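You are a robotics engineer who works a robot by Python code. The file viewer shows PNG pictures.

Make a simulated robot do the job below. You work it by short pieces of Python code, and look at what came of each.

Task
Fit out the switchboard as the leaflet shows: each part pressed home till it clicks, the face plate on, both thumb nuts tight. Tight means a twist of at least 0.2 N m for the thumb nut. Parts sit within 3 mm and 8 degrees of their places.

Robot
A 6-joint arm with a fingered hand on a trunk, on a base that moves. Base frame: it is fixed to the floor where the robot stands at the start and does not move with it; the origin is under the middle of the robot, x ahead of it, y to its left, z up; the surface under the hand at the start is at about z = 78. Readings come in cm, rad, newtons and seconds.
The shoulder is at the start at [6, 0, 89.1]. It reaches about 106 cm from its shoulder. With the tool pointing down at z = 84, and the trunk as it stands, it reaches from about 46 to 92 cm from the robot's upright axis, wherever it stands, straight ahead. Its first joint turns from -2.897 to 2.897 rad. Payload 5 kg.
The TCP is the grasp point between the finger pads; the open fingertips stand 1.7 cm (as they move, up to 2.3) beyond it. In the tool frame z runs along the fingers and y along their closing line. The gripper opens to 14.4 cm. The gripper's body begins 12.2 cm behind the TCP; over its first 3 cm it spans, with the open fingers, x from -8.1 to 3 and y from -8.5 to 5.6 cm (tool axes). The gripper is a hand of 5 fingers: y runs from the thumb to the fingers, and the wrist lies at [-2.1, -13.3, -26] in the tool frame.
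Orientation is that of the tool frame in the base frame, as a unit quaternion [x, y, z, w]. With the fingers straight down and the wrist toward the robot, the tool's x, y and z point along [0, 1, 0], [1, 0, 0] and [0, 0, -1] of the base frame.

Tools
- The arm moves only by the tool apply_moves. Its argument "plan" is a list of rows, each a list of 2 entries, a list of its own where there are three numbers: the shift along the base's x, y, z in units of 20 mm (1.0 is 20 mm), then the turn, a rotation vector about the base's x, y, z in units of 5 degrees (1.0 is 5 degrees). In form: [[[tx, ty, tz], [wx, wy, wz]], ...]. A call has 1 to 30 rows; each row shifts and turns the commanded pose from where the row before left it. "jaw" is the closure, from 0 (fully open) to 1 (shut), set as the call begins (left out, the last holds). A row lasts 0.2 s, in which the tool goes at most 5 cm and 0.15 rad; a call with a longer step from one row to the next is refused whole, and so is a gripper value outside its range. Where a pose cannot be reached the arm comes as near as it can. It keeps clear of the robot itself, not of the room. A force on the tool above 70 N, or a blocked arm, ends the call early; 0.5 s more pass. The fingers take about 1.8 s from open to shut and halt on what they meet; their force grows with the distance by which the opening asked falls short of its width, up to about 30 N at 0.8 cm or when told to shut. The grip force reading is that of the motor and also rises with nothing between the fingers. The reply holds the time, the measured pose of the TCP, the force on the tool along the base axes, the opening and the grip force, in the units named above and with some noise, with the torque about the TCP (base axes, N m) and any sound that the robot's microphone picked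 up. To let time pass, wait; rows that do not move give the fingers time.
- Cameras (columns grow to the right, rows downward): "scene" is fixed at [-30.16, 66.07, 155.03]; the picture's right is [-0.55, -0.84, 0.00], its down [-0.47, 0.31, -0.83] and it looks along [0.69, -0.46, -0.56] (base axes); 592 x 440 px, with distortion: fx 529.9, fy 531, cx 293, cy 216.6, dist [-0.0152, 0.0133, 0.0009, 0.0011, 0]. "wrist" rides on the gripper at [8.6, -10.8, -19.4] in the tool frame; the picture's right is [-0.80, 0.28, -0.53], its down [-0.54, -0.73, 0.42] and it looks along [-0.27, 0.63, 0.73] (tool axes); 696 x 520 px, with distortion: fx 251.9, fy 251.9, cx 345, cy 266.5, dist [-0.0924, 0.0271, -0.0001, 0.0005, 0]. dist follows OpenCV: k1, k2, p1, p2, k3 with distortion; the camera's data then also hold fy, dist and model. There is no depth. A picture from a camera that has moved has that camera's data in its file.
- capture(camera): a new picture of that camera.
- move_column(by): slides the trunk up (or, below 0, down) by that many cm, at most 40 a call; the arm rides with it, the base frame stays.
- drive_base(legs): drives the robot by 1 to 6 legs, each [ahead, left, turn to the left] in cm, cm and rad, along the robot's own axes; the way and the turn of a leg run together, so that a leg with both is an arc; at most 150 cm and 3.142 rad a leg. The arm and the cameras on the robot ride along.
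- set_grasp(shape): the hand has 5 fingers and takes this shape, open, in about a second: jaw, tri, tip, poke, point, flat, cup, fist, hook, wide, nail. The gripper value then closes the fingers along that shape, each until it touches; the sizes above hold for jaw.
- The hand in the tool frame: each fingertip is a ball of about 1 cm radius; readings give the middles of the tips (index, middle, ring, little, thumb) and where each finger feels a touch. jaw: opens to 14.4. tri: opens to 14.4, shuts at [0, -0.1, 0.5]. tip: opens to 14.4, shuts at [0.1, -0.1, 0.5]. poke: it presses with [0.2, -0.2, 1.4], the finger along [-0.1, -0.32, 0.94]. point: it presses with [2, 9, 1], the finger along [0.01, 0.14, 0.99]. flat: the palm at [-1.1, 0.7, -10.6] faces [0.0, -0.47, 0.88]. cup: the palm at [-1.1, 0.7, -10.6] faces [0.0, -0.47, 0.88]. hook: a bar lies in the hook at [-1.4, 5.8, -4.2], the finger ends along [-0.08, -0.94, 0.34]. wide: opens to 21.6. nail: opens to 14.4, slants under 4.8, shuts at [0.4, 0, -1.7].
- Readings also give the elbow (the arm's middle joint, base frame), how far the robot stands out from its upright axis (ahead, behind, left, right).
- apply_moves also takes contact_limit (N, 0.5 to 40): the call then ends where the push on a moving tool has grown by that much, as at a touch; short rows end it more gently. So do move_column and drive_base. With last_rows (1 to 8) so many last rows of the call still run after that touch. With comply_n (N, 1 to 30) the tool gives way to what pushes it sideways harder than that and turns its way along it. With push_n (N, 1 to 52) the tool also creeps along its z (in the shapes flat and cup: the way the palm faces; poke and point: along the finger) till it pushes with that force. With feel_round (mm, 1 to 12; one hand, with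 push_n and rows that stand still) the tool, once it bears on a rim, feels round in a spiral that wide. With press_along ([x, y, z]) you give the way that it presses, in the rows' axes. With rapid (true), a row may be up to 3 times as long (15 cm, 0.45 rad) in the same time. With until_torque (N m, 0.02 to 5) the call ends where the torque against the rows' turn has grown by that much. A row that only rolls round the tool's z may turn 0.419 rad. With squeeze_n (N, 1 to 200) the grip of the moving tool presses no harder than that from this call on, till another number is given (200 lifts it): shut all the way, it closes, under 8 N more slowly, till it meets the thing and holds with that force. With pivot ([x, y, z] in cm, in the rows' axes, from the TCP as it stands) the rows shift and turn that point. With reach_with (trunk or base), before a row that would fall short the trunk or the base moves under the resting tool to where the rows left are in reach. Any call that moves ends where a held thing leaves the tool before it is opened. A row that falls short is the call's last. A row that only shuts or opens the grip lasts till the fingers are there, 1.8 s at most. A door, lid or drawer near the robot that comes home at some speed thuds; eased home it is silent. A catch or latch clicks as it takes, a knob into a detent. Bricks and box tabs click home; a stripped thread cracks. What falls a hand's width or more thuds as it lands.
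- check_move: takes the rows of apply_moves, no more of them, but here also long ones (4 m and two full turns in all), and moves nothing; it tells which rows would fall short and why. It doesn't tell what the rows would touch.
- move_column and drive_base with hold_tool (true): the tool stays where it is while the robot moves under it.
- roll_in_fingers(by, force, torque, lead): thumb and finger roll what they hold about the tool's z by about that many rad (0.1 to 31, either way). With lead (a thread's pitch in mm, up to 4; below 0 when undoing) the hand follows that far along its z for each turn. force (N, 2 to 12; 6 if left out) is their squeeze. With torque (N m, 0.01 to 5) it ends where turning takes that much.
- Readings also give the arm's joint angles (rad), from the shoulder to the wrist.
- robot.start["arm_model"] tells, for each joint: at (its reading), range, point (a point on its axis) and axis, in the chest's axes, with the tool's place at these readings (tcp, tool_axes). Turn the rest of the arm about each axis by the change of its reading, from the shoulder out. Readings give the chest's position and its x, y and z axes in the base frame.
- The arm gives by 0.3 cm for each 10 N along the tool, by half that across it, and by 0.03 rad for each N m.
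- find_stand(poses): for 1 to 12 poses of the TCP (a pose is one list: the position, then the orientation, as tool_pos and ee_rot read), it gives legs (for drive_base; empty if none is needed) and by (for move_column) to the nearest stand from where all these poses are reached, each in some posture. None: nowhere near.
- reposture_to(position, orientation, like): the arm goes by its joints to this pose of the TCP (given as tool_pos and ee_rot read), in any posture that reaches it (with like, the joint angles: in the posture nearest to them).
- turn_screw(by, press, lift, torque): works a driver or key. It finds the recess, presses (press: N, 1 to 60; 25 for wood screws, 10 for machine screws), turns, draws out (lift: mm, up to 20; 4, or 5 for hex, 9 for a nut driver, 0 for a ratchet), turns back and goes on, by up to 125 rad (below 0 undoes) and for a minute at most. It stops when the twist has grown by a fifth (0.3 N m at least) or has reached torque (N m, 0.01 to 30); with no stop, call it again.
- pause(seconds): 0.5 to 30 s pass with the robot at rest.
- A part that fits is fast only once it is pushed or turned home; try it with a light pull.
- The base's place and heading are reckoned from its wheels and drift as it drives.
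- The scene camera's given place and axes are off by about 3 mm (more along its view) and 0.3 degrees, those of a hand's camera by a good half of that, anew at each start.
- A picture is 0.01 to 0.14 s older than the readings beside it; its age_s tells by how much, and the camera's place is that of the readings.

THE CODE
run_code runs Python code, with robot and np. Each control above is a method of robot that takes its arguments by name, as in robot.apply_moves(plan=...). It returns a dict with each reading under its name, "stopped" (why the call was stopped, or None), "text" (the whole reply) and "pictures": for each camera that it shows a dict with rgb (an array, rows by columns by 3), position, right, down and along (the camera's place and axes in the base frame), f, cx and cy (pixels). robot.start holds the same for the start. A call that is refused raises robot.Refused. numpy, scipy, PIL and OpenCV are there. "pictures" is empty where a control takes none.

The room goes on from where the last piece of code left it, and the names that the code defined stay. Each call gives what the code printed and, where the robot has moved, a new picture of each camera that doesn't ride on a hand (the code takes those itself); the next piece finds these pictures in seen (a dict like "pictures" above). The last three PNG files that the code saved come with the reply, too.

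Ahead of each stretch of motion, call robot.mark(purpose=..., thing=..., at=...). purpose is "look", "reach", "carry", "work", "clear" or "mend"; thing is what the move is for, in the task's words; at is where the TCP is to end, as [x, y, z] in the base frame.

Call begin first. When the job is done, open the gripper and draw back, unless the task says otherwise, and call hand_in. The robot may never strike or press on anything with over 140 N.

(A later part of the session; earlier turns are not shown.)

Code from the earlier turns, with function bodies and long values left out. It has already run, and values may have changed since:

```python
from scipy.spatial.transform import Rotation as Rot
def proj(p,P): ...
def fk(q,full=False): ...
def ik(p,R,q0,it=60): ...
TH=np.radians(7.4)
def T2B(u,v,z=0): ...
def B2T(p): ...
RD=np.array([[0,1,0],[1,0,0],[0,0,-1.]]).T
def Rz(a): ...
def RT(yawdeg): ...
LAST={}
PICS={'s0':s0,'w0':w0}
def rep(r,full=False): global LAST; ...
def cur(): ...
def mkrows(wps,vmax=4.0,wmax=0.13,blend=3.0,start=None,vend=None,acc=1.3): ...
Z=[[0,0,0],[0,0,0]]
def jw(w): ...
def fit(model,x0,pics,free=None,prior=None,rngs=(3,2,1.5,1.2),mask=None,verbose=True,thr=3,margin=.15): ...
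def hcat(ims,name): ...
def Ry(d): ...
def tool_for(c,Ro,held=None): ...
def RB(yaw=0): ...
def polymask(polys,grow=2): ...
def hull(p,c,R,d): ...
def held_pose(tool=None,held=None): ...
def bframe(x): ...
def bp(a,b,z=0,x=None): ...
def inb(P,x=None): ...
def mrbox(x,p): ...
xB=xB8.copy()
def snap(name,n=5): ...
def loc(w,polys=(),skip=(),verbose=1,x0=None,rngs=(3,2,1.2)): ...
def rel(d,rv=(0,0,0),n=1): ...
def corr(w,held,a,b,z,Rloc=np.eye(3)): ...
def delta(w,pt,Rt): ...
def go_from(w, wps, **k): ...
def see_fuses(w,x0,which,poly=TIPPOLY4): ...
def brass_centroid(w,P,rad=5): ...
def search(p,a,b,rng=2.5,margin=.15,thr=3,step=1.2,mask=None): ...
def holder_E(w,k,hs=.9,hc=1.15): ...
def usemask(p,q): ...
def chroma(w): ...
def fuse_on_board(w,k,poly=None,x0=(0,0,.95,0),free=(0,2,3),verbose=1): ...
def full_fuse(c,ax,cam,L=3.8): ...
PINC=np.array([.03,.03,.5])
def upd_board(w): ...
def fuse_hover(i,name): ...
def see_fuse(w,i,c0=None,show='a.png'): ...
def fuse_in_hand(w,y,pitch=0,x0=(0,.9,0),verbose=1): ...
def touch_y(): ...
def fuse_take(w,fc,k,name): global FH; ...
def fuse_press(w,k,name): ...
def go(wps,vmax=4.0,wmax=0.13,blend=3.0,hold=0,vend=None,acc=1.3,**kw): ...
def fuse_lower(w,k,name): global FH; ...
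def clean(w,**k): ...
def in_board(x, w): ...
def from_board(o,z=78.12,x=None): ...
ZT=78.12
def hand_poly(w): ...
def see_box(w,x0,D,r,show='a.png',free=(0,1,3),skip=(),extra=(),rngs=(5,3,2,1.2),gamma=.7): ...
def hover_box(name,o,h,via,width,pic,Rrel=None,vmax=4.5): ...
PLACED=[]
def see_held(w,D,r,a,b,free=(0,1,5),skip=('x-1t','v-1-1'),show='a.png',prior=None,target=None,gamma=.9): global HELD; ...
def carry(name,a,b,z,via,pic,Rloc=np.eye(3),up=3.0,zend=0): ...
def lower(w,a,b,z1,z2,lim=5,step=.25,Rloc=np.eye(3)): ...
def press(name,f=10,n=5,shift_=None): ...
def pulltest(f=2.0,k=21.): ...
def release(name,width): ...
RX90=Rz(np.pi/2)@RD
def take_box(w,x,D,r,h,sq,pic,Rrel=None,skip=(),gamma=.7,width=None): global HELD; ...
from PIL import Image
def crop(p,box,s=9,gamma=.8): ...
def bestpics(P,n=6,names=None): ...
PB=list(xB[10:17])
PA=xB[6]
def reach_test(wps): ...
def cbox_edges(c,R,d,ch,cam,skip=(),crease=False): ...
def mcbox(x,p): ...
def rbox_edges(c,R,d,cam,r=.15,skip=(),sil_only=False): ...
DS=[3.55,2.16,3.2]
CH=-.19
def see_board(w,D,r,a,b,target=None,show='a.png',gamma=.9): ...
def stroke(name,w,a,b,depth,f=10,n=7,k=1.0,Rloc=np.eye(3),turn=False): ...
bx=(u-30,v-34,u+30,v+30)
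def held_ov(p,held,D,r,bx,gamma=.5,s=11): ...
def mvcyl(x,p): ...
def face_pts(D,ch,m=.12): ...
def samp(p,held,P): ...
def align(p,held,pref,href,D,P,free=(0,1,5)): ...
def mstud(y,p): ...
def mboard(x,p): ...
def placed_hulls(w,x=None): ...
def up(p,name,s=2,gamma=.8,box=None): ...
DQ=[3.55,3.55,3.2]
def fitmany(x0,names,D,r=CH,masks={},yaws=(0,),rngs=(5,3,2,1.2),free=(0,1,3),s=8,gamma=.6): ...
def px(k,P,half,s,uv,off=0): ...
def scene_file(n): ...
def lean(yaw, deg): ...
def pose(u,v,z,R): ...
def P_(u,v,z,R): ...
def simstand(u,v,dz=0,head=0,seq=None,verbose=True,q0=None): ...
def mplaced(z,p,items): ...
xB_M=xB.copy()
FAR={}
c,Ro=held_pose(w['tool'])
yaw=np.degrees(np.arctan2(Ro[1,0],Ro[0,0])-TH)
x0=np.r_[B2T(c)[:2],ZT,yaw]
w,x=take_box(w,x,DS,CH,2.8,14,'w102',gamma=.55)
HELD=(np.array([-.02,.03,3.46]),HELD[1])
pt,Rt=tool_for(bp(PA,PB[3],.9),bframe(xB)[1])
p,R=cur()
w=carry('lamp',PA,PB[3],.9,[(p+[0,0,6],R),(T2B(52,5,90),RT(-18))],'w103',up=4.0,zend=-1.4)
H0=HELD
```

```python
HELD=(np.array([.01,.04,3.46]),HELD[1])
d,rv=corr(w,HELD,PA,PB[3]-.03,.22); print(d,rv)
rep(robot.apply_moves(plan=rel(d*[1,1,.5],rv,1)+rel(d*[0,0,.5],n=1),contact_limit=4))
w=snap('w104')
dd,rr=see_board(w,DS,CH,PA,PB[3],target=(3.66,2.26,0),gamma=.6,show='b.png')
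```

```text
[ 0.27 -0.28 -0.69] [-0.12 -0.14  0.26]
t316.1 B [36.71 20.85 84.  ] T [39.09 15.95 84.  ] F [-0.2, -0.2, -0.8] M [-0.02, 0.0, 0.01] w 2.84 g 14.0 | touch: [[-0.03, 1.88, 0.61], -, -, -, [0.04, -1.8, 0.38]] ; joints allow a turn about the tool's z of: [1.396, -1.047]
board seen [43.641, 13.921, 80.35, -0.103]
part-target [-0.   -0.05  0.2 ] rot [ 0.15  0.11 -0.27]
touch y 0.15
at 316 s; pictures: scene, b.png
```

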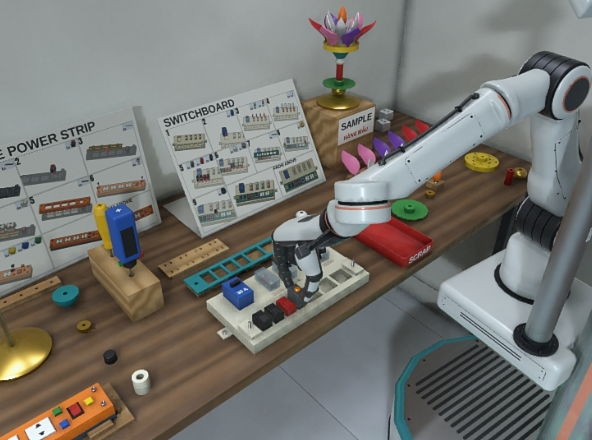

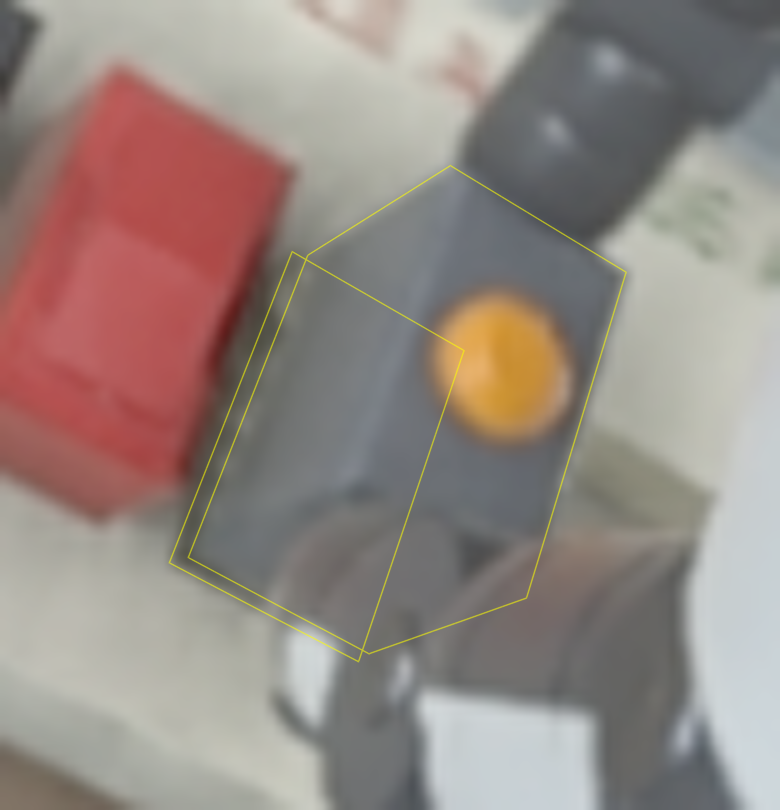

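```python
robot.mark(purpose='work',thing='lamp',at=(cur()[0]-[0,0,1.6]).tolist())
rep(robot.apply_moves(plan=[Z]*7,push_n=10,press_along=[0,0,-1]))
w=snap('w105')
dd,rr=see_board(w,DS,CH,PA,PB[3],target=(3.66,2.26,0),gamma=.6)
```

```text
t317.7 B [36.82 20.81 82.35] T [39.19 15.89 82.35] F [-2.4, 0.6, 10.3] M [0.0, 0.06, 0.08] w 2.91 g 13.7 | mean force: [-1.05, 0.94, 2.4] ; touch: [[0.02, 1.71, 0.6], -, -, -, [-0.03, -1.84, 0.36]] ; joints allow a turn about the tool's z of: [1.571, -0.873] ; heard: snap
board seen [43.623, 13.922, 80.351, -0.053]
part-target [ 0.02  0.01 -1.41] rot [ 0.07 -0.43 -0.16]
touch y 0.04
at 318 s; pictures: scene, a.png
```

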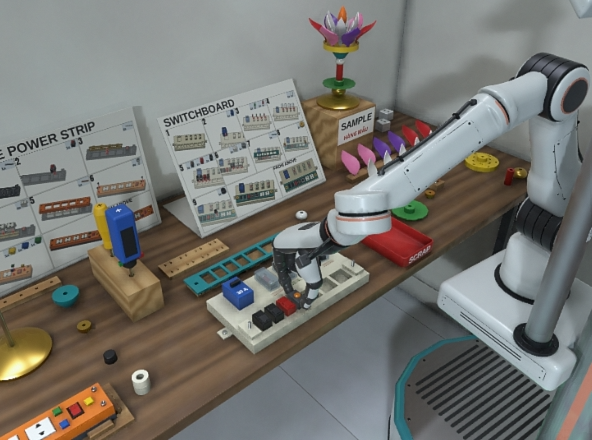

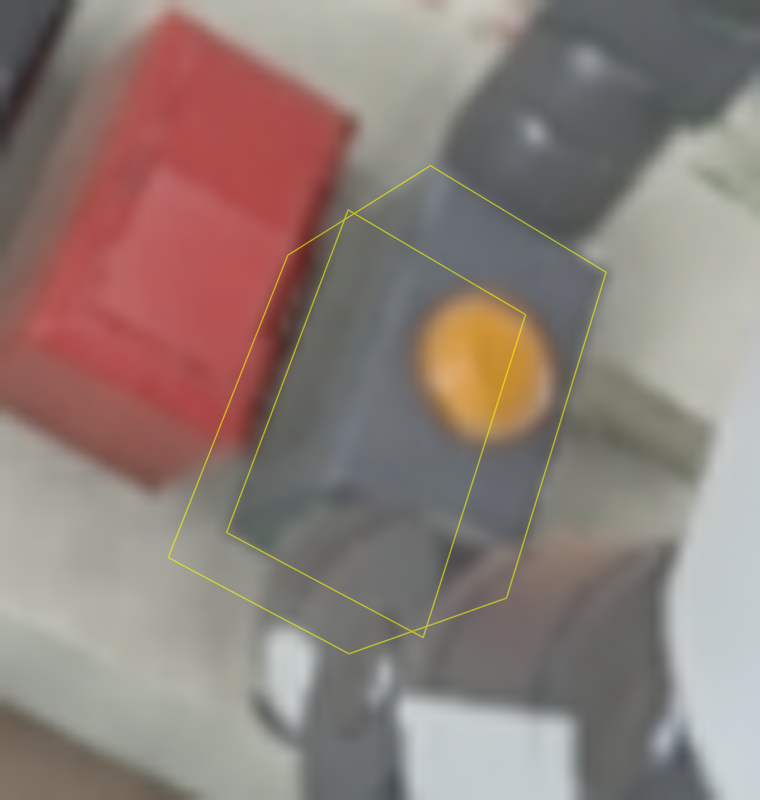

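```python
PLACED.append((PA,PB[3],[3.55,2.16,2.1]))
def hand_spheres(wd):
    t=wd/2+1; S=[(0,t,.8,1.05),(.2,t+1.1,-.5,1.1),(.6,t+2,-3,1.1),(1,t+1.2,-6.5,1.25),(1.5,4.6,-9.5,1.6),
       (0,-t,.8,1.1),(0,-t-1.2,-1,1.3),(0,-t-1.7,-4,1.3),(-.3,-5.6,-6.5,1.9),(-.5,-4.6,-9.5,2.6),
       (-1.3,1,-3.9,1.1),(-1.3,3.5,-5,1.1),(-3.5,.5,-4.8,1.1),(-3.5,3,-5.8,1.1),(-5.5,.3,-5.9,1.1),(-5.8,3,-6.8,1.1),(-6.5,3.5,-9.5,1.6),(-3,4.4,-9.5,1.6)]
    for x_ in(-5.7,-2.4,.9):
        for y_,z_ in((3.2,-11.5),(0,-13),(-3,-14.6),(-6,-16.3),(2.8,-15.5),(-1,-18)): S.append((x_,y_,z_,2.5))
    S+=[(-2.1,-8,-19.5,4.5),(-2.1,-13.3,-26,7),(8.66,-10.8,-19.4,3),(4,-10,-20.5,1.5)]
    return np.array(S)
# obstacles in the frame of stand M, turned into the present one through the board
def box_(n,u0,u1,v0,v1,z1,z0=70): return (n,'b',u0,u1,v0,v1,z0,z1)
def cyl_(n,u,v,r,z1,z0=70): return (n,'c',u,v,r,z0,z1)
OBS=[box_('backwall',94.6,200,-200,200,300),box_('rightwall',-50,200,-200,-80.8,300),box_('sample',75.8,92,-47,-31,94.3),cyl_('stem',84.8,-38.9,6.5,110),cyl_('flower',84.8,-38.9,8.5,122,110),
 box_('petalsW',59.3,63.8,-68,-28,85.5),box_('tipsW',62.5,64,-66.6,-29,87.1),box_('petalsR',68,74,-68.2,-28,84.5),box_('tipsR',72.5,74.3,-66.4,-29,85.6),cyl_('bud',50.8,-46.4,2.2,85),cyl_('green',47,-30,4.5,80.5),cyl_('yellow',50,-67,5,80.8),cyl_('tube',37.9,-62.9,1.05,82.8),cyl_('dome',38,-69,2,81.5),
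 box_('tray',34,57.5,-21,-9,81),box_('drivers',58.3,77,36.3,43.6,84.4),cyl_('blue',64,40,3,100.5),cyl_('yellowdrv',72,40.5,2,99),cyl_('bobbin',41.7,49.6,1.4,81.5),box_('strip',30,46.2,53,90,82.5),cyl_('goldbase',64.4,64.6,6.5,80.5),cyl_('rod',64.4,64.6,.8,108),cyl_('bead',63.2,-6.6,1.4,80.6),
 box_('board',35,51.2,-1.3,30.5,80.35),box_('covers',44.4,49.9,1.8,18.9,82.4),box_('breaker',44.5,49.9,23,27,84.4),box_('table',32,100,-100,100,ZT,74)]
for i in range(14): OBS.append(box_('leaflet',73+i,100,-24,18,ZT+1.93*(i+1)))
def toM(P):
    O,R=bframe(xB); O2,R2=bframe(xB_M); return ((P-O)@R@R2.T+O2)@Rz(TH)
def clear(p,R,wd,extra=(),skip=(),held=None,arm=None):
    S=hand_spheres(wd); C=p+S[:,:3]@R.T; r=S[:,3]
    if held is not None: C=np.vstack([C,p+np.array(held)[:,:3]@R.T]); r=np.r_[r,np.array(held)[:,3]]
    if arm is not None: C=np.vstack([C,arm[:,:3]]); r=np.r_[r,arm[:,3]]
    T=toM(C); out={}
    for o in list(OBS)+list(extra):
        if o[0] in skip: continue
        if o[1]=='b': d=np.stack([np.maximum(o[2]-T[:,0],T[:,0]-o[3]),np.maximum(o[4]-T[:,1],T[:,1]-o[5]),np.maximum(o[6]-T[:,2],T[:,2]-o[7])],1)
        else: d=np.stack([np.hypot(T[:,0]-o[2],T[:,1]-o[3])-o[4],np.maximum(o[5]-T[:,2],T[:,2]-o[6])],1)
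        s=np.linalg.norm(np.maximum(d,0),axis=1)+np.minimum(d.max(1),0)-r; i=s.argmin()
        if o[0] not in out or s[i]<out[o[0]][0]: out[o[0]]=(s[i],i)
    return out
def path_clear(wps,wd,lim=3.0,start=None,q0=None,extra=(),skip=(),held=None,**k):
    p,R=cur() if start is None else start; rows=mkrows(wps,start=(p,R),**k); best={}
    q=np.array(LAST['joint angles']) if q0 is None else q0; x_,y_,h_=LAST['robot x, y, heading']; c=np.array([x_,y_,LAST['chest position'][2]]); Cr=Rz(h_); q2=9; q6=9; em=0
    for j,(t,wv) in enumerate(rows):
        p=p+2*np.array(t); R=Rot.from_rotvec(np.radians(5*np.array(wv))).as_matrix()@R
        q,e=ik(Cr.T@(p-c),Cr.T@R,q); pts=c+fk(q,True)[2]@Cr.T; q2=min(q2,q[1]); q6=min(q6,abs(q[5])); em=max(em,e)
        arm=np.array([np.r_[pts[4]+(pts[5]-pts[4])*s,5.5] for s in np.linspace(0,1,7)])
        for n,(s,i) in clear(p,R,wd,extra,skip,held,arm).items():
            if n not in best or s<best[n][0]: best[n]=(round(s,1),int(i),j+1)
    print(len(rows),'rows; min q2 %.2f min|q6| %.2f ik %.1f;'%(q2,q6,em),{n:v for n,v in sorted(best.items(),key=lambda a:a[1][0]) if v[0]<lim})
    return q
np.set_printoptions(legacy='1.25')
def farbox(nm): 
    c=toM(T2B(*FAR[nm][:3])[None])[0]; return cyl_(nm,c[0],c[1],2.3,81.4)
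xo=FAR['so1']; RrelS=RX90@Ry(25)@np.eye(3); RS1=lean(xo[3]-90,-25)
p,R=cur()
WP=[(p+[0,0,5.5],R),P_(56,-10,92,RT(-22)),P_(64,-48,95,lean(-58,-14)),P_(73,-67,94,lean(-80,-25)),P_(88.5,-71.9,89.5,RS1),P_(xo[0],xo[1],84.8,RS1)]
qe=path_clear(WP,5.0,extra=[farbox('so2'),farbox('dim')],vmax=4.9,wmax=.145,blend=4,acc=1.6)
path_clear([P_(xo[0],xo[1],80.9,RS1)],4.6,start=WP[-1],q0=qe,extra=[farbox('so2'),farbox('dim')],vmax=1)
```

```text
27 rows; min q2 -0.33 min|q6| 0.79 ik 0.0; {'covers': (1.2, 1, 1), 'board': (1.6, 5, 1), 'backwall': (2.7, 38, 27)}
4 rows; min q2 0.67 min|q6| 0.83 ik 0.0; {'table': (1.4, 5, 4), 'so2': (1.5, 6, 4), 'backwall': (2.7, 38, 4)}
at 318 s; pictures: none, as the robot has not moved
```

```python
release('lamp',4.6)
p,R=cur()
WP=[(p+[0,0,5.5],R),P_(58,-10,92,RT(-22)),P_(67,-47,94,lean(-56,-8)),P_(75,-67,93.5,lean(-80,-22)),P_(88.5,-71.9,89.5,RS1),P_(xo[0],xo[1],84.8,RS1)]
qe=path_clear(WP,5.0,lim=6,extra=[farbox('so2'),farbox('dim')],vmax=4.9,wmax=.145,blend=4,acc=1.6,vend=1.1)
robot.mark(purpose='reach',thing='socket',at=P_(xo[0],xo[1],80.9,RS1)[0].tolist())
go(WP,vmax=4.9,wmax=.145,blend=4,acc=1.6,vend=1.1,jaw=jw(5.0))
w=snap('w106'); up(w,'b.png')
x=see_box(w,xo,DQ,CH,gamma=.9)
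```

```text
t318.8 B [36.74 20.81 82.48] T [39.11 15.9  82.48] F [0.3, 0.6, -1.0] M [-0.01, 0.0, -0.03] w 4.51 g 0.0 | mean force: [0.15, 1.01, 0.79] ; joints allow a turn about the tool's z of: [1.571, -0.873]
27 rows; min q2 -0.21 min|q6| 0.88 ik 0.0; {'covers': (1.4, 1, 1), 'board': (1.8, 5, 1), 'backwall': (2.7, 38, 27), 'rightwall': (3.0, 2, 26), 'so2': (3.9, 5, 27), 'table': (4.0, 5, 1), 'tipsW': (4.7, 0, 13), 'flower': (5.0, 38, 19), 'breaker': (5.4, 1, 1)}
t325.4 B [ 98.79 -59.69  85.12] T [ 90.28 -71.92  85.12] F [-0.7, 0.4, -0.3] M [-0.04, 0.01, 0.0] w 4.98 g 0.0 | joints allow a turn about the tool's z of: [0.524, -0.524]
fit [90.598, -72.181, 78.12, 1.032, 3.55, 3.55, 3.2, -0.19] rms 0.24 med 0.16 n 48
{(0, 'y-1m'): (-0.03, 18), (0, 'x+1m'): (-0.06, 18), (0, 'v+1+1'): (0.09, 5), (0, 'x-1m'): (-0.28, 7)}
in tool [-2.71  0.32  6.5 ] yaw err [ 22.57 -15.87 -85.59]
at 325 s; pictures: scene, b.png, a.png
```

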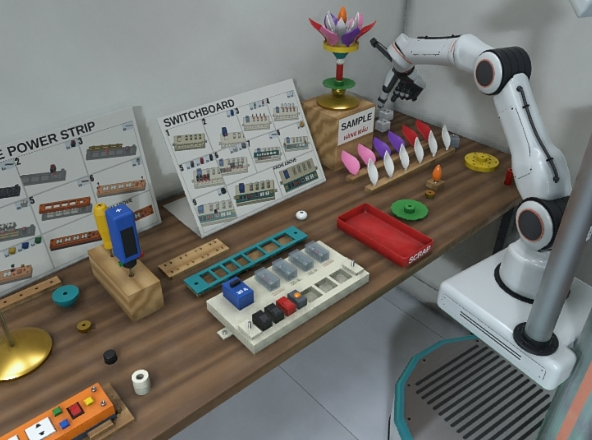

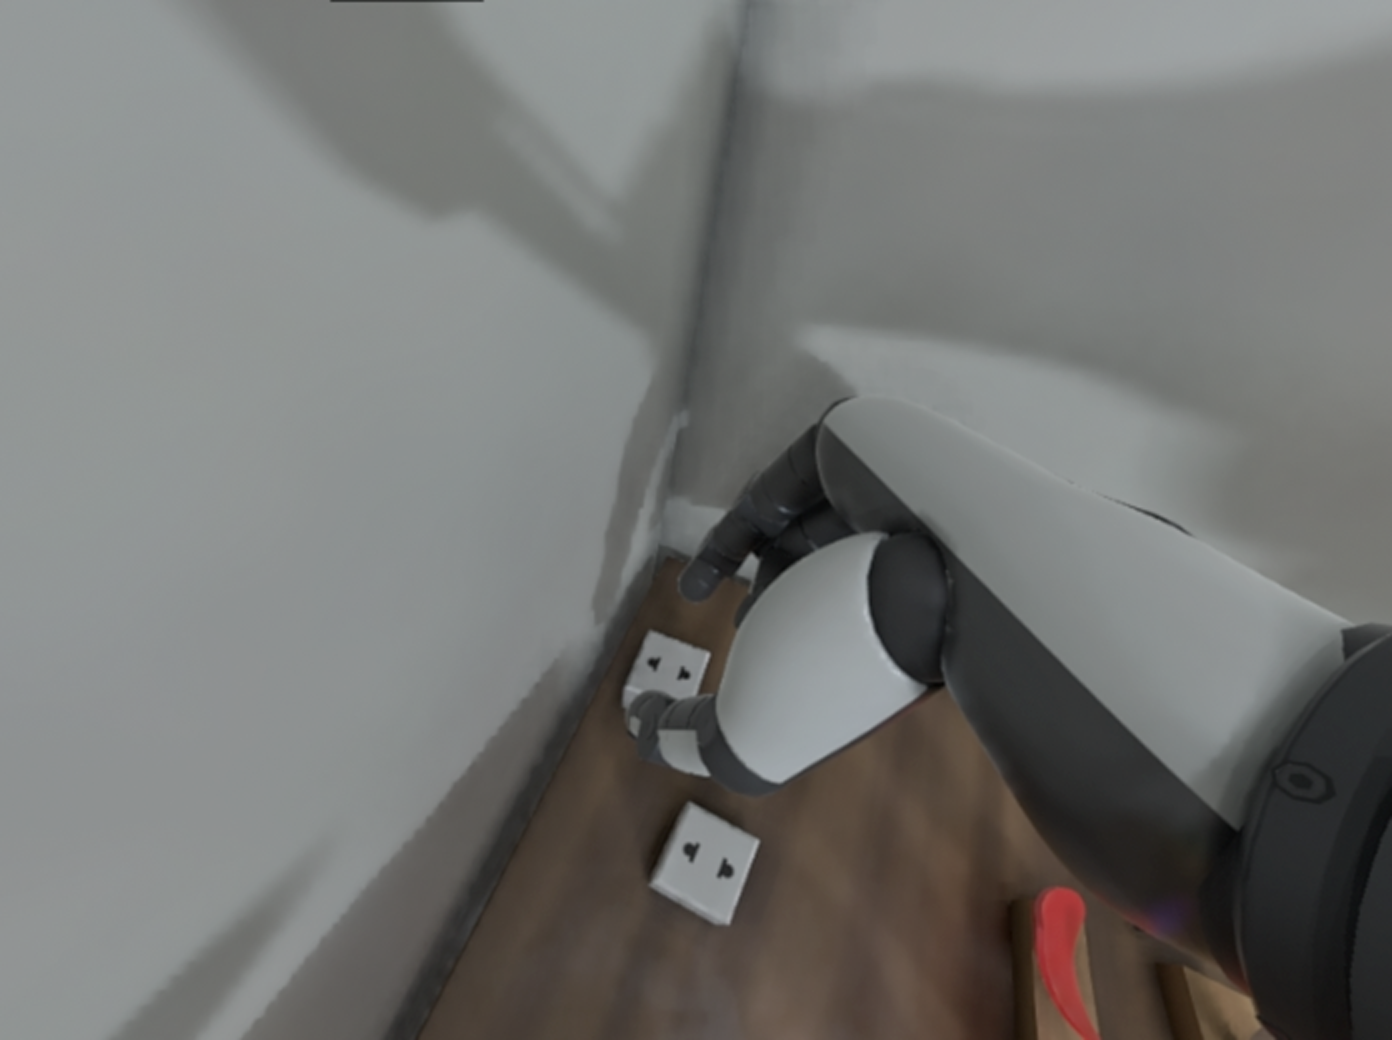

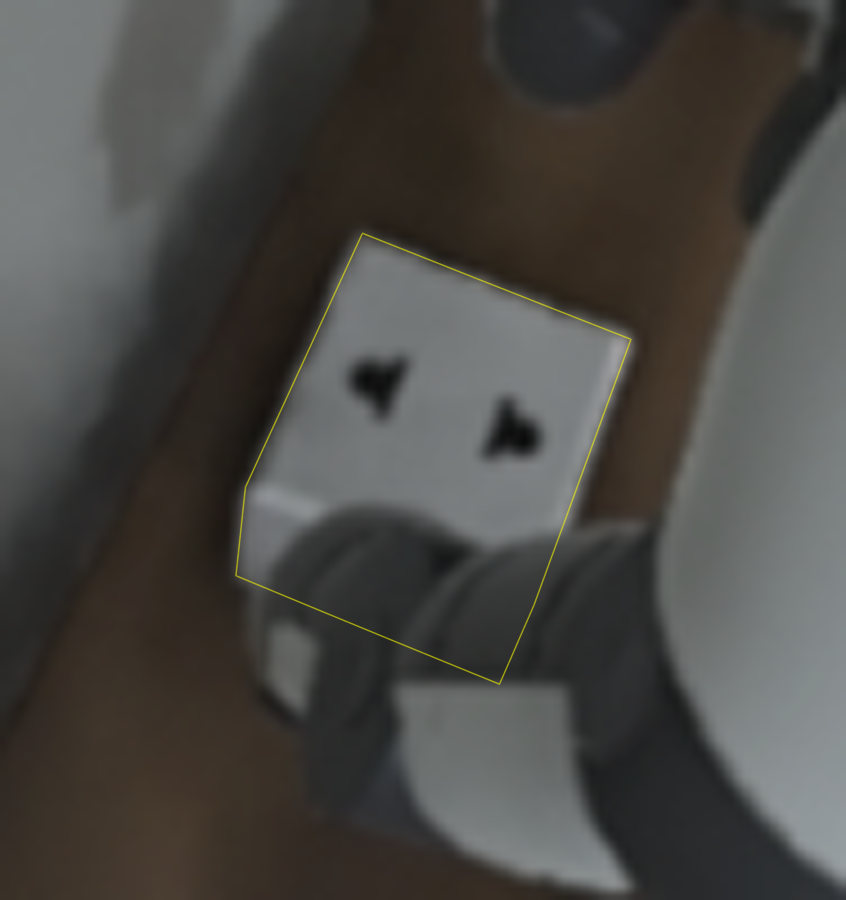

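```python
q=clean(w); q['mask']=polymask(hand_poly(w),1)
x2=fit(mrbox,FAR['so2'],[q],free=(0,1,3),mask=usemask,rngs=(4,2,1.2),verbose=2)
x[3]=1.8
RrelS=RT(0).T@np.eye(3); RrelS=RB(x[3]).T@lean(x[3]-90,-25)
w,x=take_box(w,x,DQ,CH,2.78,15,'w107',Rrel=RrelS,width=4.5,gamma=.9)
```

```text
fit [85.617, -64.534, 78.12, -5.426, 3.55, 3.55, 3.2, -0.19] rms 0.45 med 0.32 n 94
{(0, 'y-1m'): (-0.33, 23), (0, 'x+1b'): (-0.35, 18), (0, 'v+1-1'): (0.79, 2), (0, 'y+1b'): (-0.36, 22), (0, 'x-1m'): (-0.01, 26), (0, 'v-1+1'): (0.08, 3)}
t327.3 B [ 98.98 -60.1   81.22] T [ 90.41 -72.35  81.22] F [0.5, -0.1, 0.4] M [0.01, -0.01, -0.02] w 4.62 g 0.0 | joints allow a turn about the tool's z of: [0.698, -0.698]
t328.8 B [ 98.98 -60.09  81.25] T [ 90.42 -72.34  81.25] F [-0.2, -0.5, 0.2] M [0.03, -0.03, -0.03] w 3.14 g 15.2 | mean force: [-0.1, 0.09, 0.04] ; touch: [[0.01, 1.88, 0.57], -, -, -, [0.0, -1.9, 0.43]] ; joints allow a turn about the tool's z of: [0.698, -0.698]
fit [90.616, -72.294, 78.12, 1.556, 3.55, 3.55, 3.2, -0.19] rms 0.38 med 0.31 n 58
{(0, 'y-1m'): (-0.01, 20), (0, 'x+1m'): (-0.32, 19), (0, 'v+1+1'): (-0.06, 7), (0, 'x-1m'): (-0.52, 12)}
in tool [-1.19  0.1   3.12] yaw err [ 22.49 -16.23 -88.18]
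HELD [-1.19  0.1   3.12] touch y 0.09999999999999999
at 329 s; pictures: scene, a.png
```

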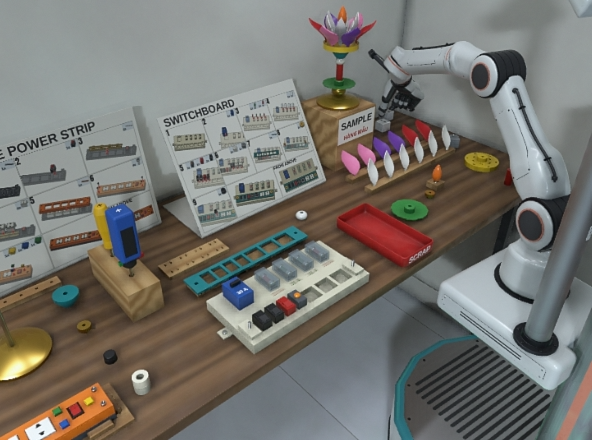

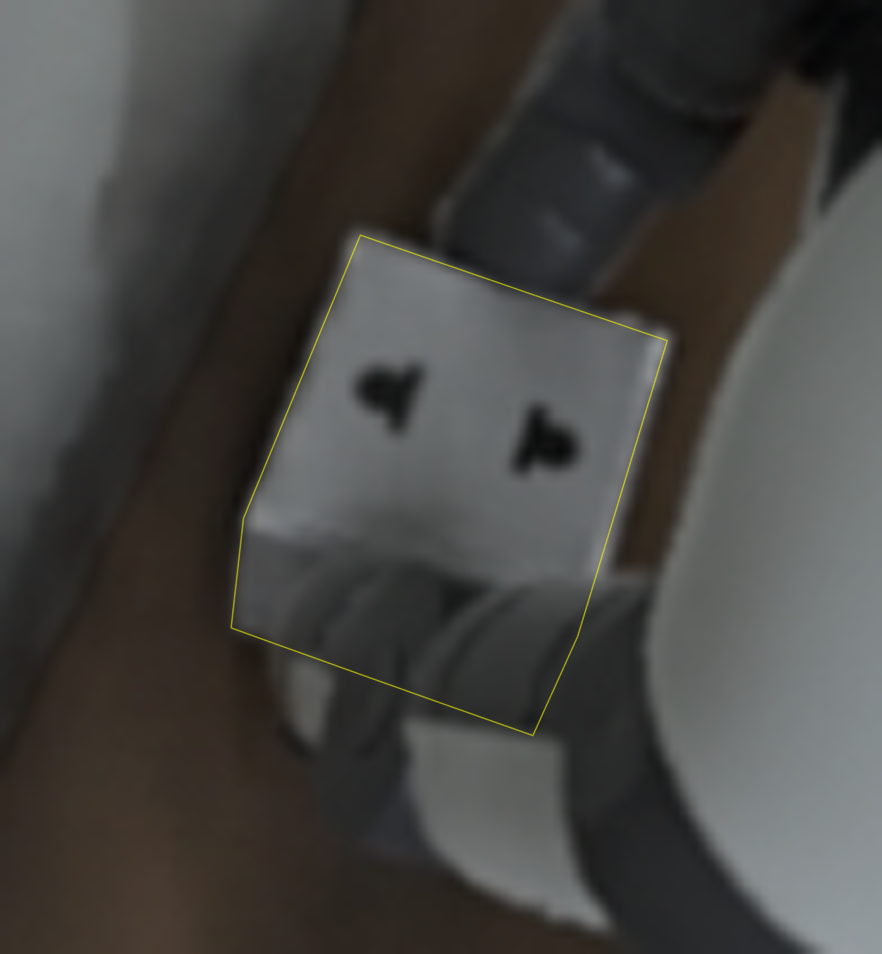

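```python
p,R=cur(); R180=Rz(np.pi)
pt,Rt=tool_for(bp(PA,PB[5],.9),bframe(xB)[1]@R180)
WP=[(p+T2B(-1,.2,8),R),P_(76,-67,93.5,lean(-68,-22)),P_(69,-45,94,lean(-25,-20)),P_(58,-10,92.5,lean(42,-22)),(pt+[0,0,4.5],Rt),(pt,Rt)]
HS=[(-.5,0,1.7,2.4)]
qe=path_clear(WP,3.5,lim=5,extra=[farbox('so2'),farbox('dim')],held=HS,vmax=4.95,wmax=.148,blend=4,acc=1.7)
path_clear([(pt-[0,0,2.3],Rt)],4.4,start=WP[-1],q0=qe,vmax=1); print(qe)
```

```text
27 rows; min q2 -0.20 min|q6| 0.67 ik 0.0; {'board': (0.1, 40, 27), 'table': (0.6, 40, 1), 'backwall': (2.0, 40, 1), 'sample': (2.6, 1, 11), 'tipsW': (2.7, 40, 15), 'so2': (2.8, 6, 1), 'rightwall': (3.0, 4, 1), 'covers': (3.4, 40, 27), 'petalsW': (4.1, 40, 15), 'tipsR': (4.2, 40, 6)}
3 rows; min q2 0.22 min|q6| 1.26 ik 0.0; {'board': (0.1, 5, 3), 'covers': (1.6, 12, 3), 'table': (2.3, 5, 3)}
[-0.83  0.21  0.    1.84  0.5   1.3  -1.5 ]
at 329 s; pictures: none, as the robot has not moved
```

```python
WP[2]=P_(68,-46,94.5,lean(-25,-20))
robot.mark(purpose='carry',thing='socket',at=(pt-[0,0,2.3]).tolist())
go(WP,vmax=4.95,wmax=.148,blend=4,acc=1.5)
w=snap('w108'); H0=HELD
c,Ro=held_pose(w['tool']); loc(w,placed_hulls(w)+[hull(w,c,Ro,DQ)],rngs=(5,3,2,1.2))
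up(w,'b.png',gamma=1)
def rel_part(w,held,a,b):
    c,Ro=held_pose(w['tool'],held); x=w['xB']; M=bframe(x)[1].T@Ro
    k=np.round(np.arctan2(M[1,0],M[0,0])/(np.pi/2)); M=M@Rz(-k*np.pi/2)
    d=inb(c,x)-[a,b,0]; rv=np.degrees(Rot.from_matrix(M).as_rotvec()); print('part-target',d,'rot',rv); return d,rv
dd,rr=see_board(w,DQ,CH,PA,PB[5],target=(3.66,3.66,0),gamma=1.2)
u,v=proj(w,c+[0,0,2]).ravel().astype(int); bq=(u-32,v-36,u+32,v+32)
hcat([crop(PICS['w107'],bq,11,.7),crop(w,bq,11,1.3)],'c.png')
```

```text
t335.2 B [38.07 12.82 84.6 ] T [39.4   7.81 84.6 ] F [-1.2, -0.7, 0.2] M [0.0, 0.03, -0.01] w 3.12 g 14.9 | touch: [[-0.03, 1.72, 0.51], -, -, -, [0.0, -1.81, 0.4]] ; joints allow a turn about the tool's z of: [2.967, -1.222]
board seen [43.547, 13.998, 80.407, -0.159]
board seen [43.547, 13.998, 80.407, -0.159]
part-target [0.13 0.12 0.91] rot [ 0.29 -0.   -0.02]
touch y 0.06
at 335 s; pictures: scene, b.png, a.png, c.png
```

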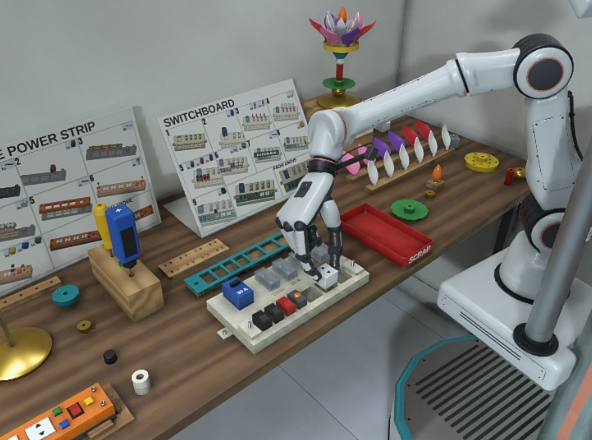

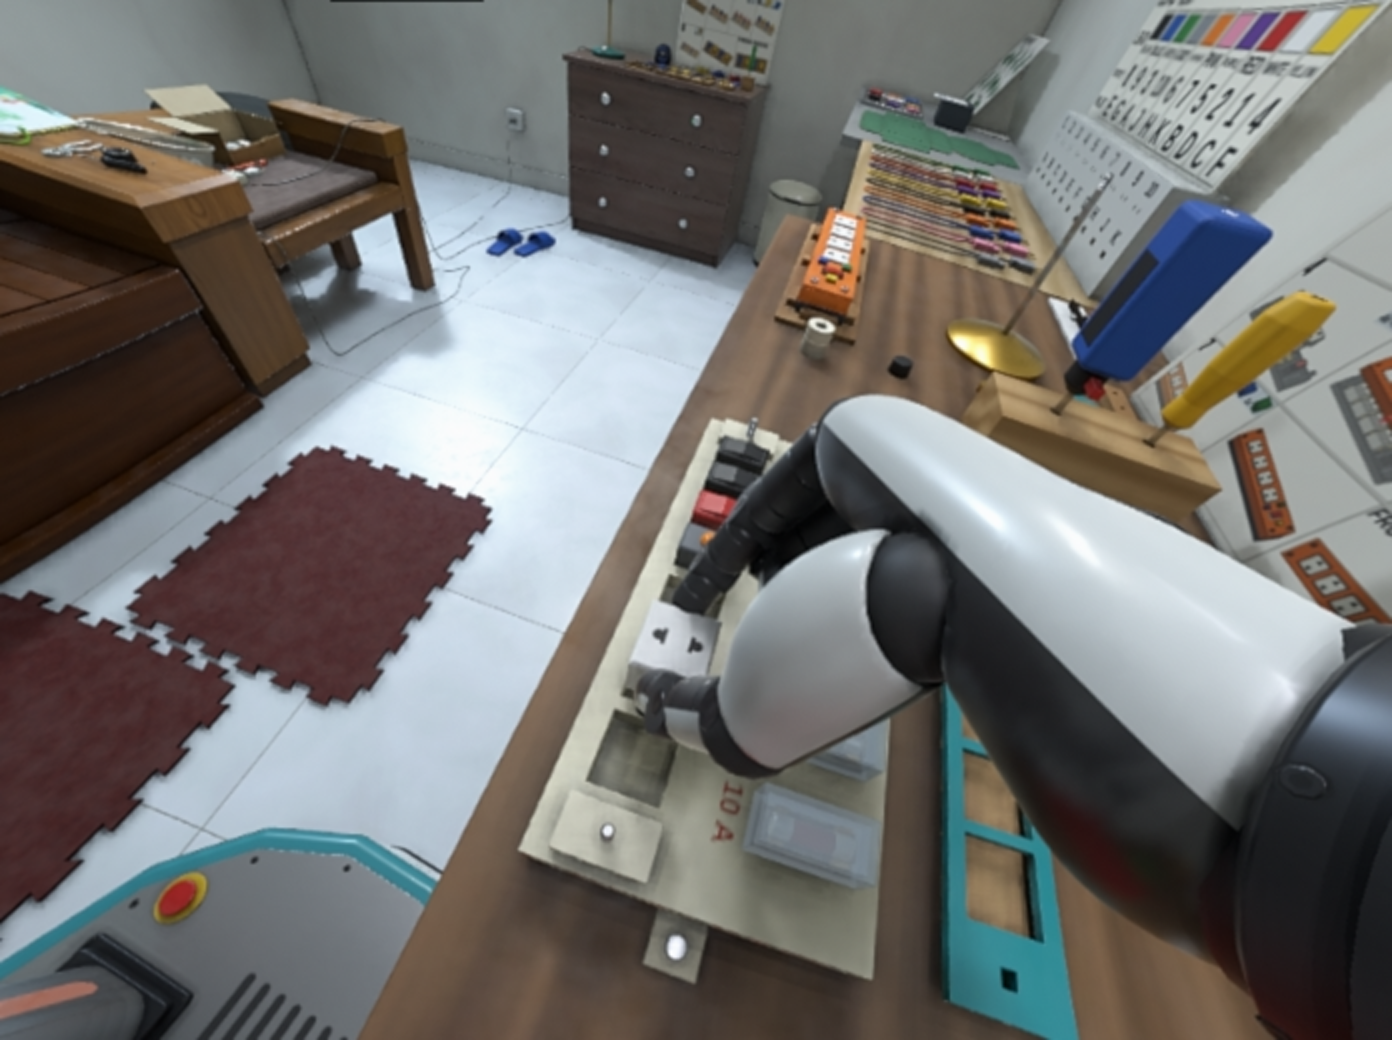

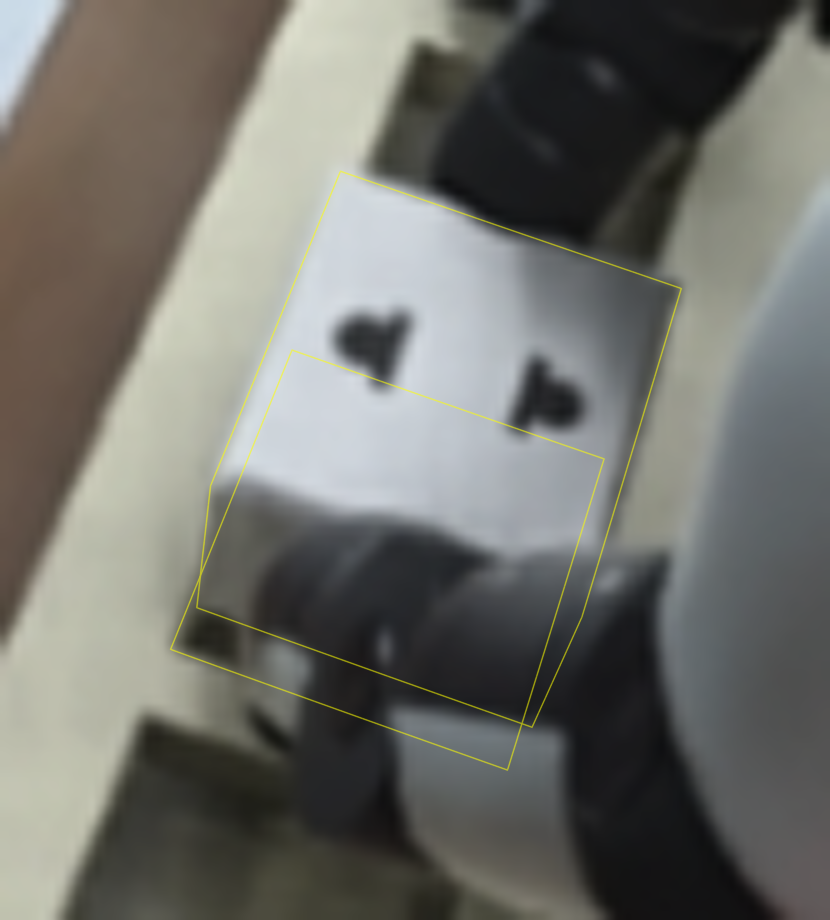

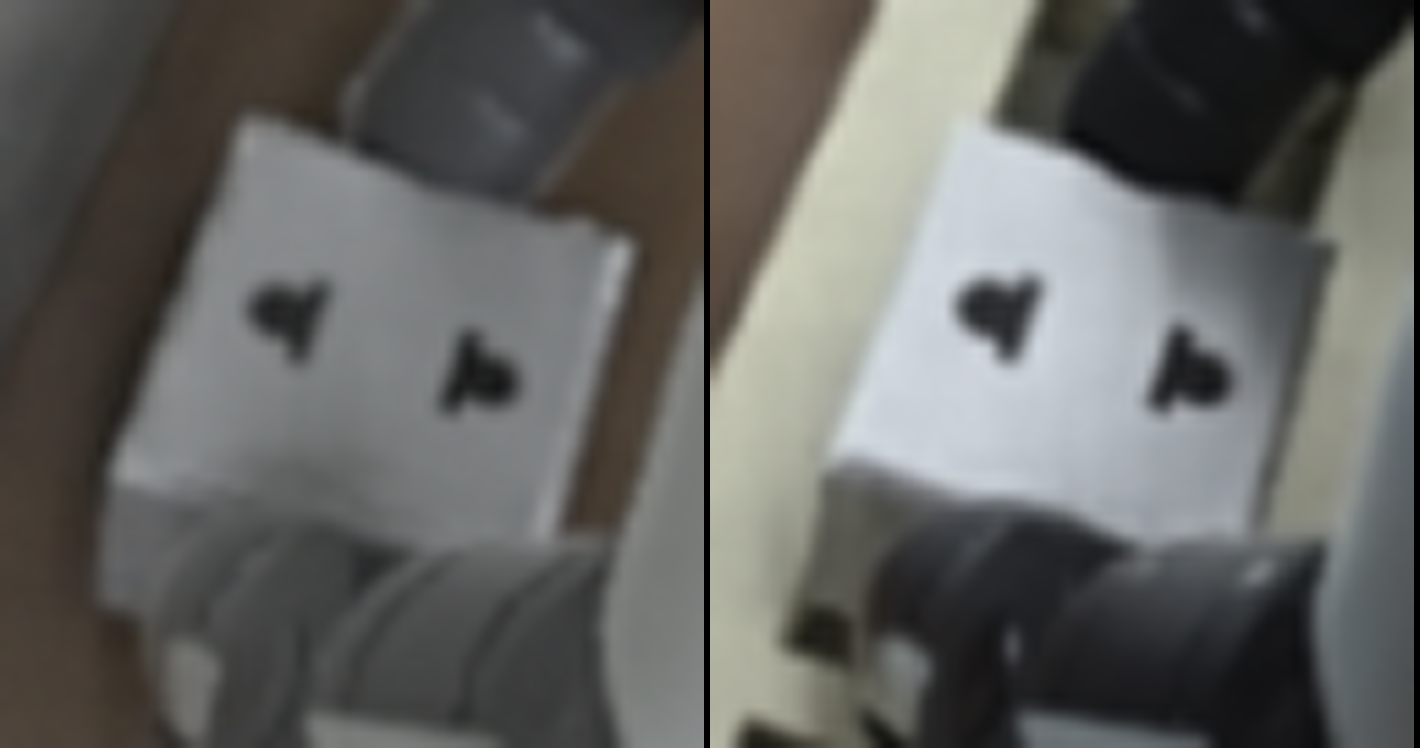

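```python
d,rv=corr(w,HELD,PA,PB[5],.22,R180); print(d,rv)
rep(robot.apply_moves(plan=rel(d*[1,1,.5],rv*.7,1)+rel(d*[0,0,.5],n=1),contact_limit=4))
w=snap('w109')
dd,rr=see_board(w,DQ,CH,PA,PB[5],target=(3.66,3.66,0),gamma=1.0,show='b.png')
```

```text
[-0.11 -0.12 -0.69] [-0.29 -0.03  0.02]
t336.0 B [37.87 12.86 84.09] T [39.21  7.88 84.09] F [0.9, 0.9, 0.0] M [0.0, 0.04, -0.01] w 3.12 g 15.3 | touch: [[-0.02, 1.82, 0.55], -, -, -, [-0.01, -1.87, 0.39]] ; joints allow a turn about the tool's z of: [2.967, -1.222]
board seen [43.473, 14.022, 80.418, -0.065]
part-target [0.03 0.08 0.25] rot [ 0.27  0.11 -0.05]
touch y 0.08
at 336 s; pictures: scene, b.png
```

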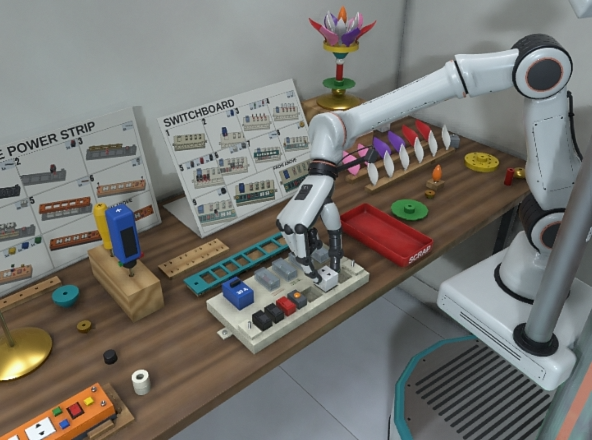

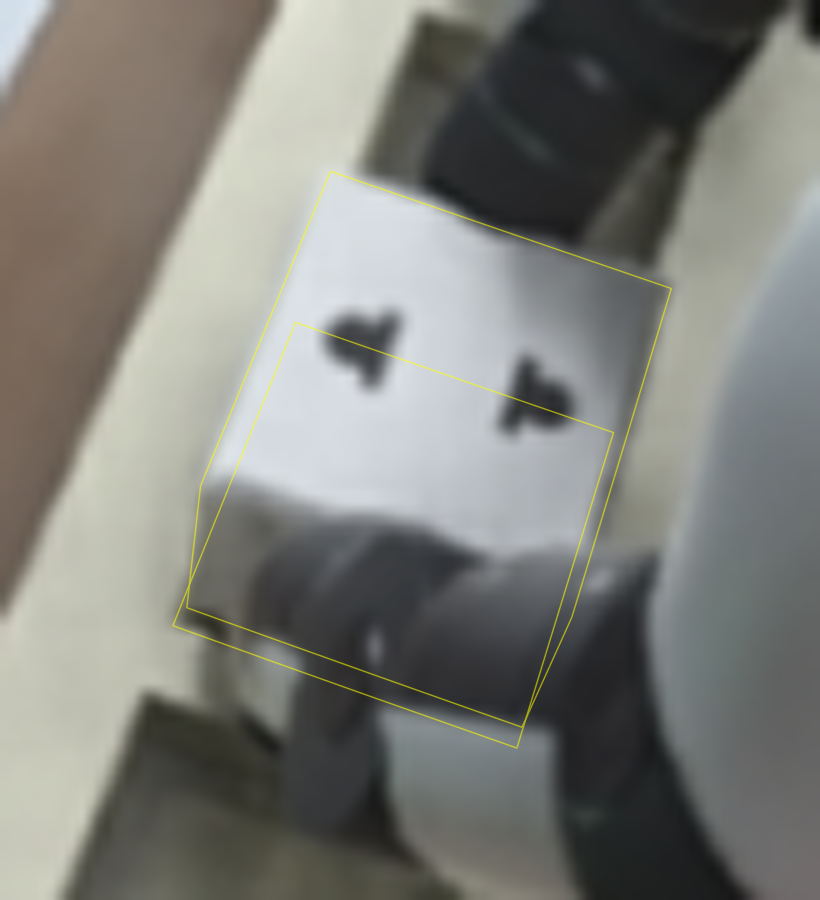

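```python
stroke('socket',w,PA-.01,PB[5]-.02,1.65,Rloc=R180)
w=snap('w110')
dd,rr=see_board(w,DQ,CH,PA,PB[5],target=(3.66,3.66,0),gamma=1.0)
```

```text
t337.8 B [37.84 12.79 82.49] T [39.17  7.81 82.49] F [1.2, -3.1, 10.1] M [-0.03, 0.03, 0.06] w 3.15 g 14.9 | mean force: [0.6, -1.15, 4.22] ; touch: [[0.16, 1.84, 0.55], -, -, -, [0.03, -1.81, 0.41]] ; joints allow a turn about the tool's z of: [2.967, -1.222] ; heard: snap
board seen [43.677, 14.023, 80.35, -0.068]
part-target [ 0.06  0.02 -1.4 ] rot [ 0.43 -0.01 -0.08]
touch y 0.12
at 338 s; pictures: scene, a.png
```

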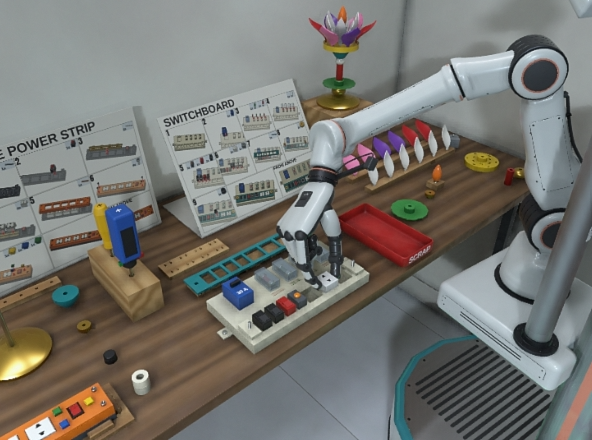

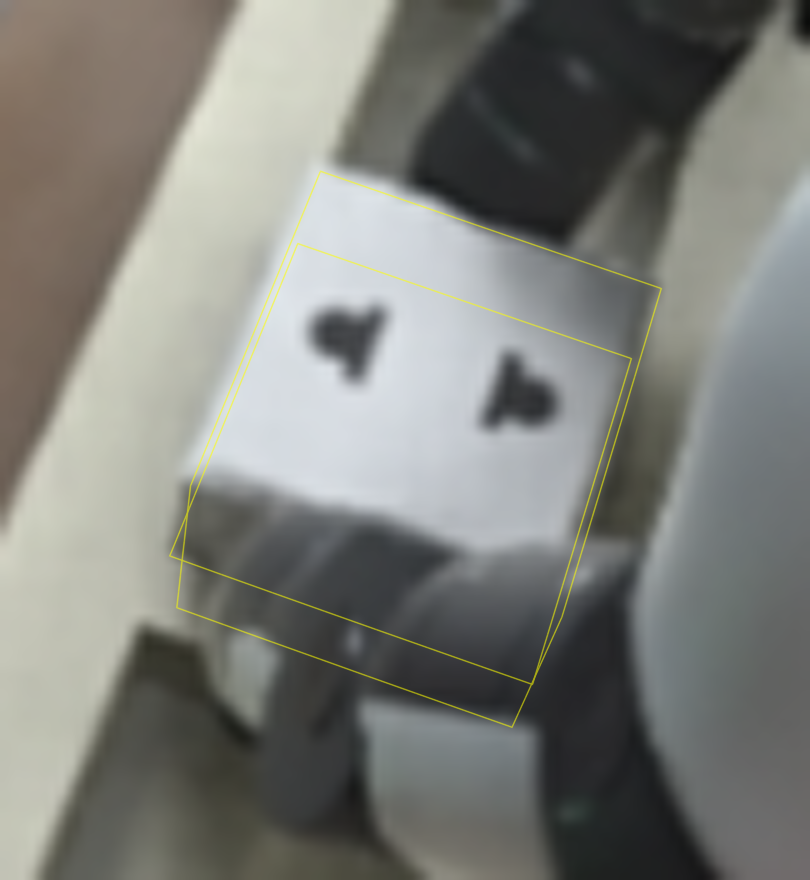

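```python
DQP=[3.55,3.55,1.8]
PLACED.append((PA,PB[5],DQP))
release('socket',4.4)
p,R=cur(); xo=FAR['so2'].copy(); xo[1]=-64.45; R2=RT(xo[3])
WP=[(p+[0,0,5.5],R),P_(58,-12,92.5,lean(48,-12)),P_(67,-48,94,RT(5)),P_(76,-63.5,93,R2),P_(85,-64.4,89.5,R2),P_(xo[0],xo[1],84.0,R2)]
qe=path_clear(WP,5.0,lim=5,extra=[farbox('dim')],vmax=4.9,wmax=.145,blend=4,acc=1.6,vend=1.1)
path_clear([P_(xo[0],xo[1],80.9,R2)],4.6,start=WP[-1],q0=qe,extra=[farbox('dim')],vmax=1,lim=5)
```

```text
t338.9 B [37.86 12.8  82.31] T [39.19  7.82 82.31] F [0.2, 0.4, -0.4] M [0.04, 0.0, 0.0] w 4.26 g 0.0 | mean force: [0.3, 0.37, 0.88] ; joints allow a turn about the tool's z of: [2.967, -1.222]
24 rows; min q2 -0.18 min|q6| 0.87 ik 0.0; {'board': (1.7, 5, 1), 'backwall': (2.7, 2, 24), 'sample': (2.8, 1, 16), 'covers': (3.2, 12, 1), 'table': (3.9, 5, 1), 'tipsR': (4.7, 5, 20)}
4 rows; min q2 0.59 min|q6| 0.79 ik 0.0; {'table': (1.3, 5, 4), 'backwall': (2.9, 2, 4), 'tipsR': (4.0, 8, 4), 'petalsR': (4.7, 8, 4)}
at 339 s; pictures: scene
```

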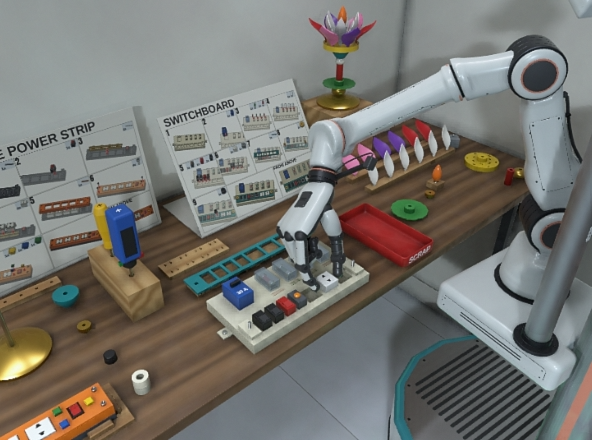

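```python
WP[2]=P_(66,-48,94,RT(5))
robot.mark(purpose='reach',thing='socket',at=P_(xo[0],xo[1],80.9,R2)[0].tolist())
go(WP,vmax=4.9,wmax=.145,blend=4,acc=1.6,vend=1.1,jaw=jw(5.0))
w=snap('w111')
x=see_box(w,xo,DQ,CH,gamma=.9)
```

```text
t344.9 B [ 93.28 -52.95  84.4 ] T [ 85.68 -64.52  84.4 ] F [-0.6, 0.6, 0.3] M [0.0, -0.04, -0.03] w 5.03 g 0.1 | joints allow a turn about the tool's z of: [1.745, -0.873]
fit [85.805, -64.458, 78.12, -4.899, 3.55, 3.55, 3.2, -0.19] rms 0.22 med 0.13 n 70
{(0, 'y-1m'): (-0.43, 13), (0, 'x+1m'): (-0.04, 18), (0, 'y+1b'): (-0.16, 17), (0, 'v+1+1'): (0.2, 8), (0, 'x-1b'): (-0.07, 14)}
in tool [0.16 0.04 6.26] yaw err [-0.1  -0.22 -0.14]
at 345 s; pictures: scene, a.png
```

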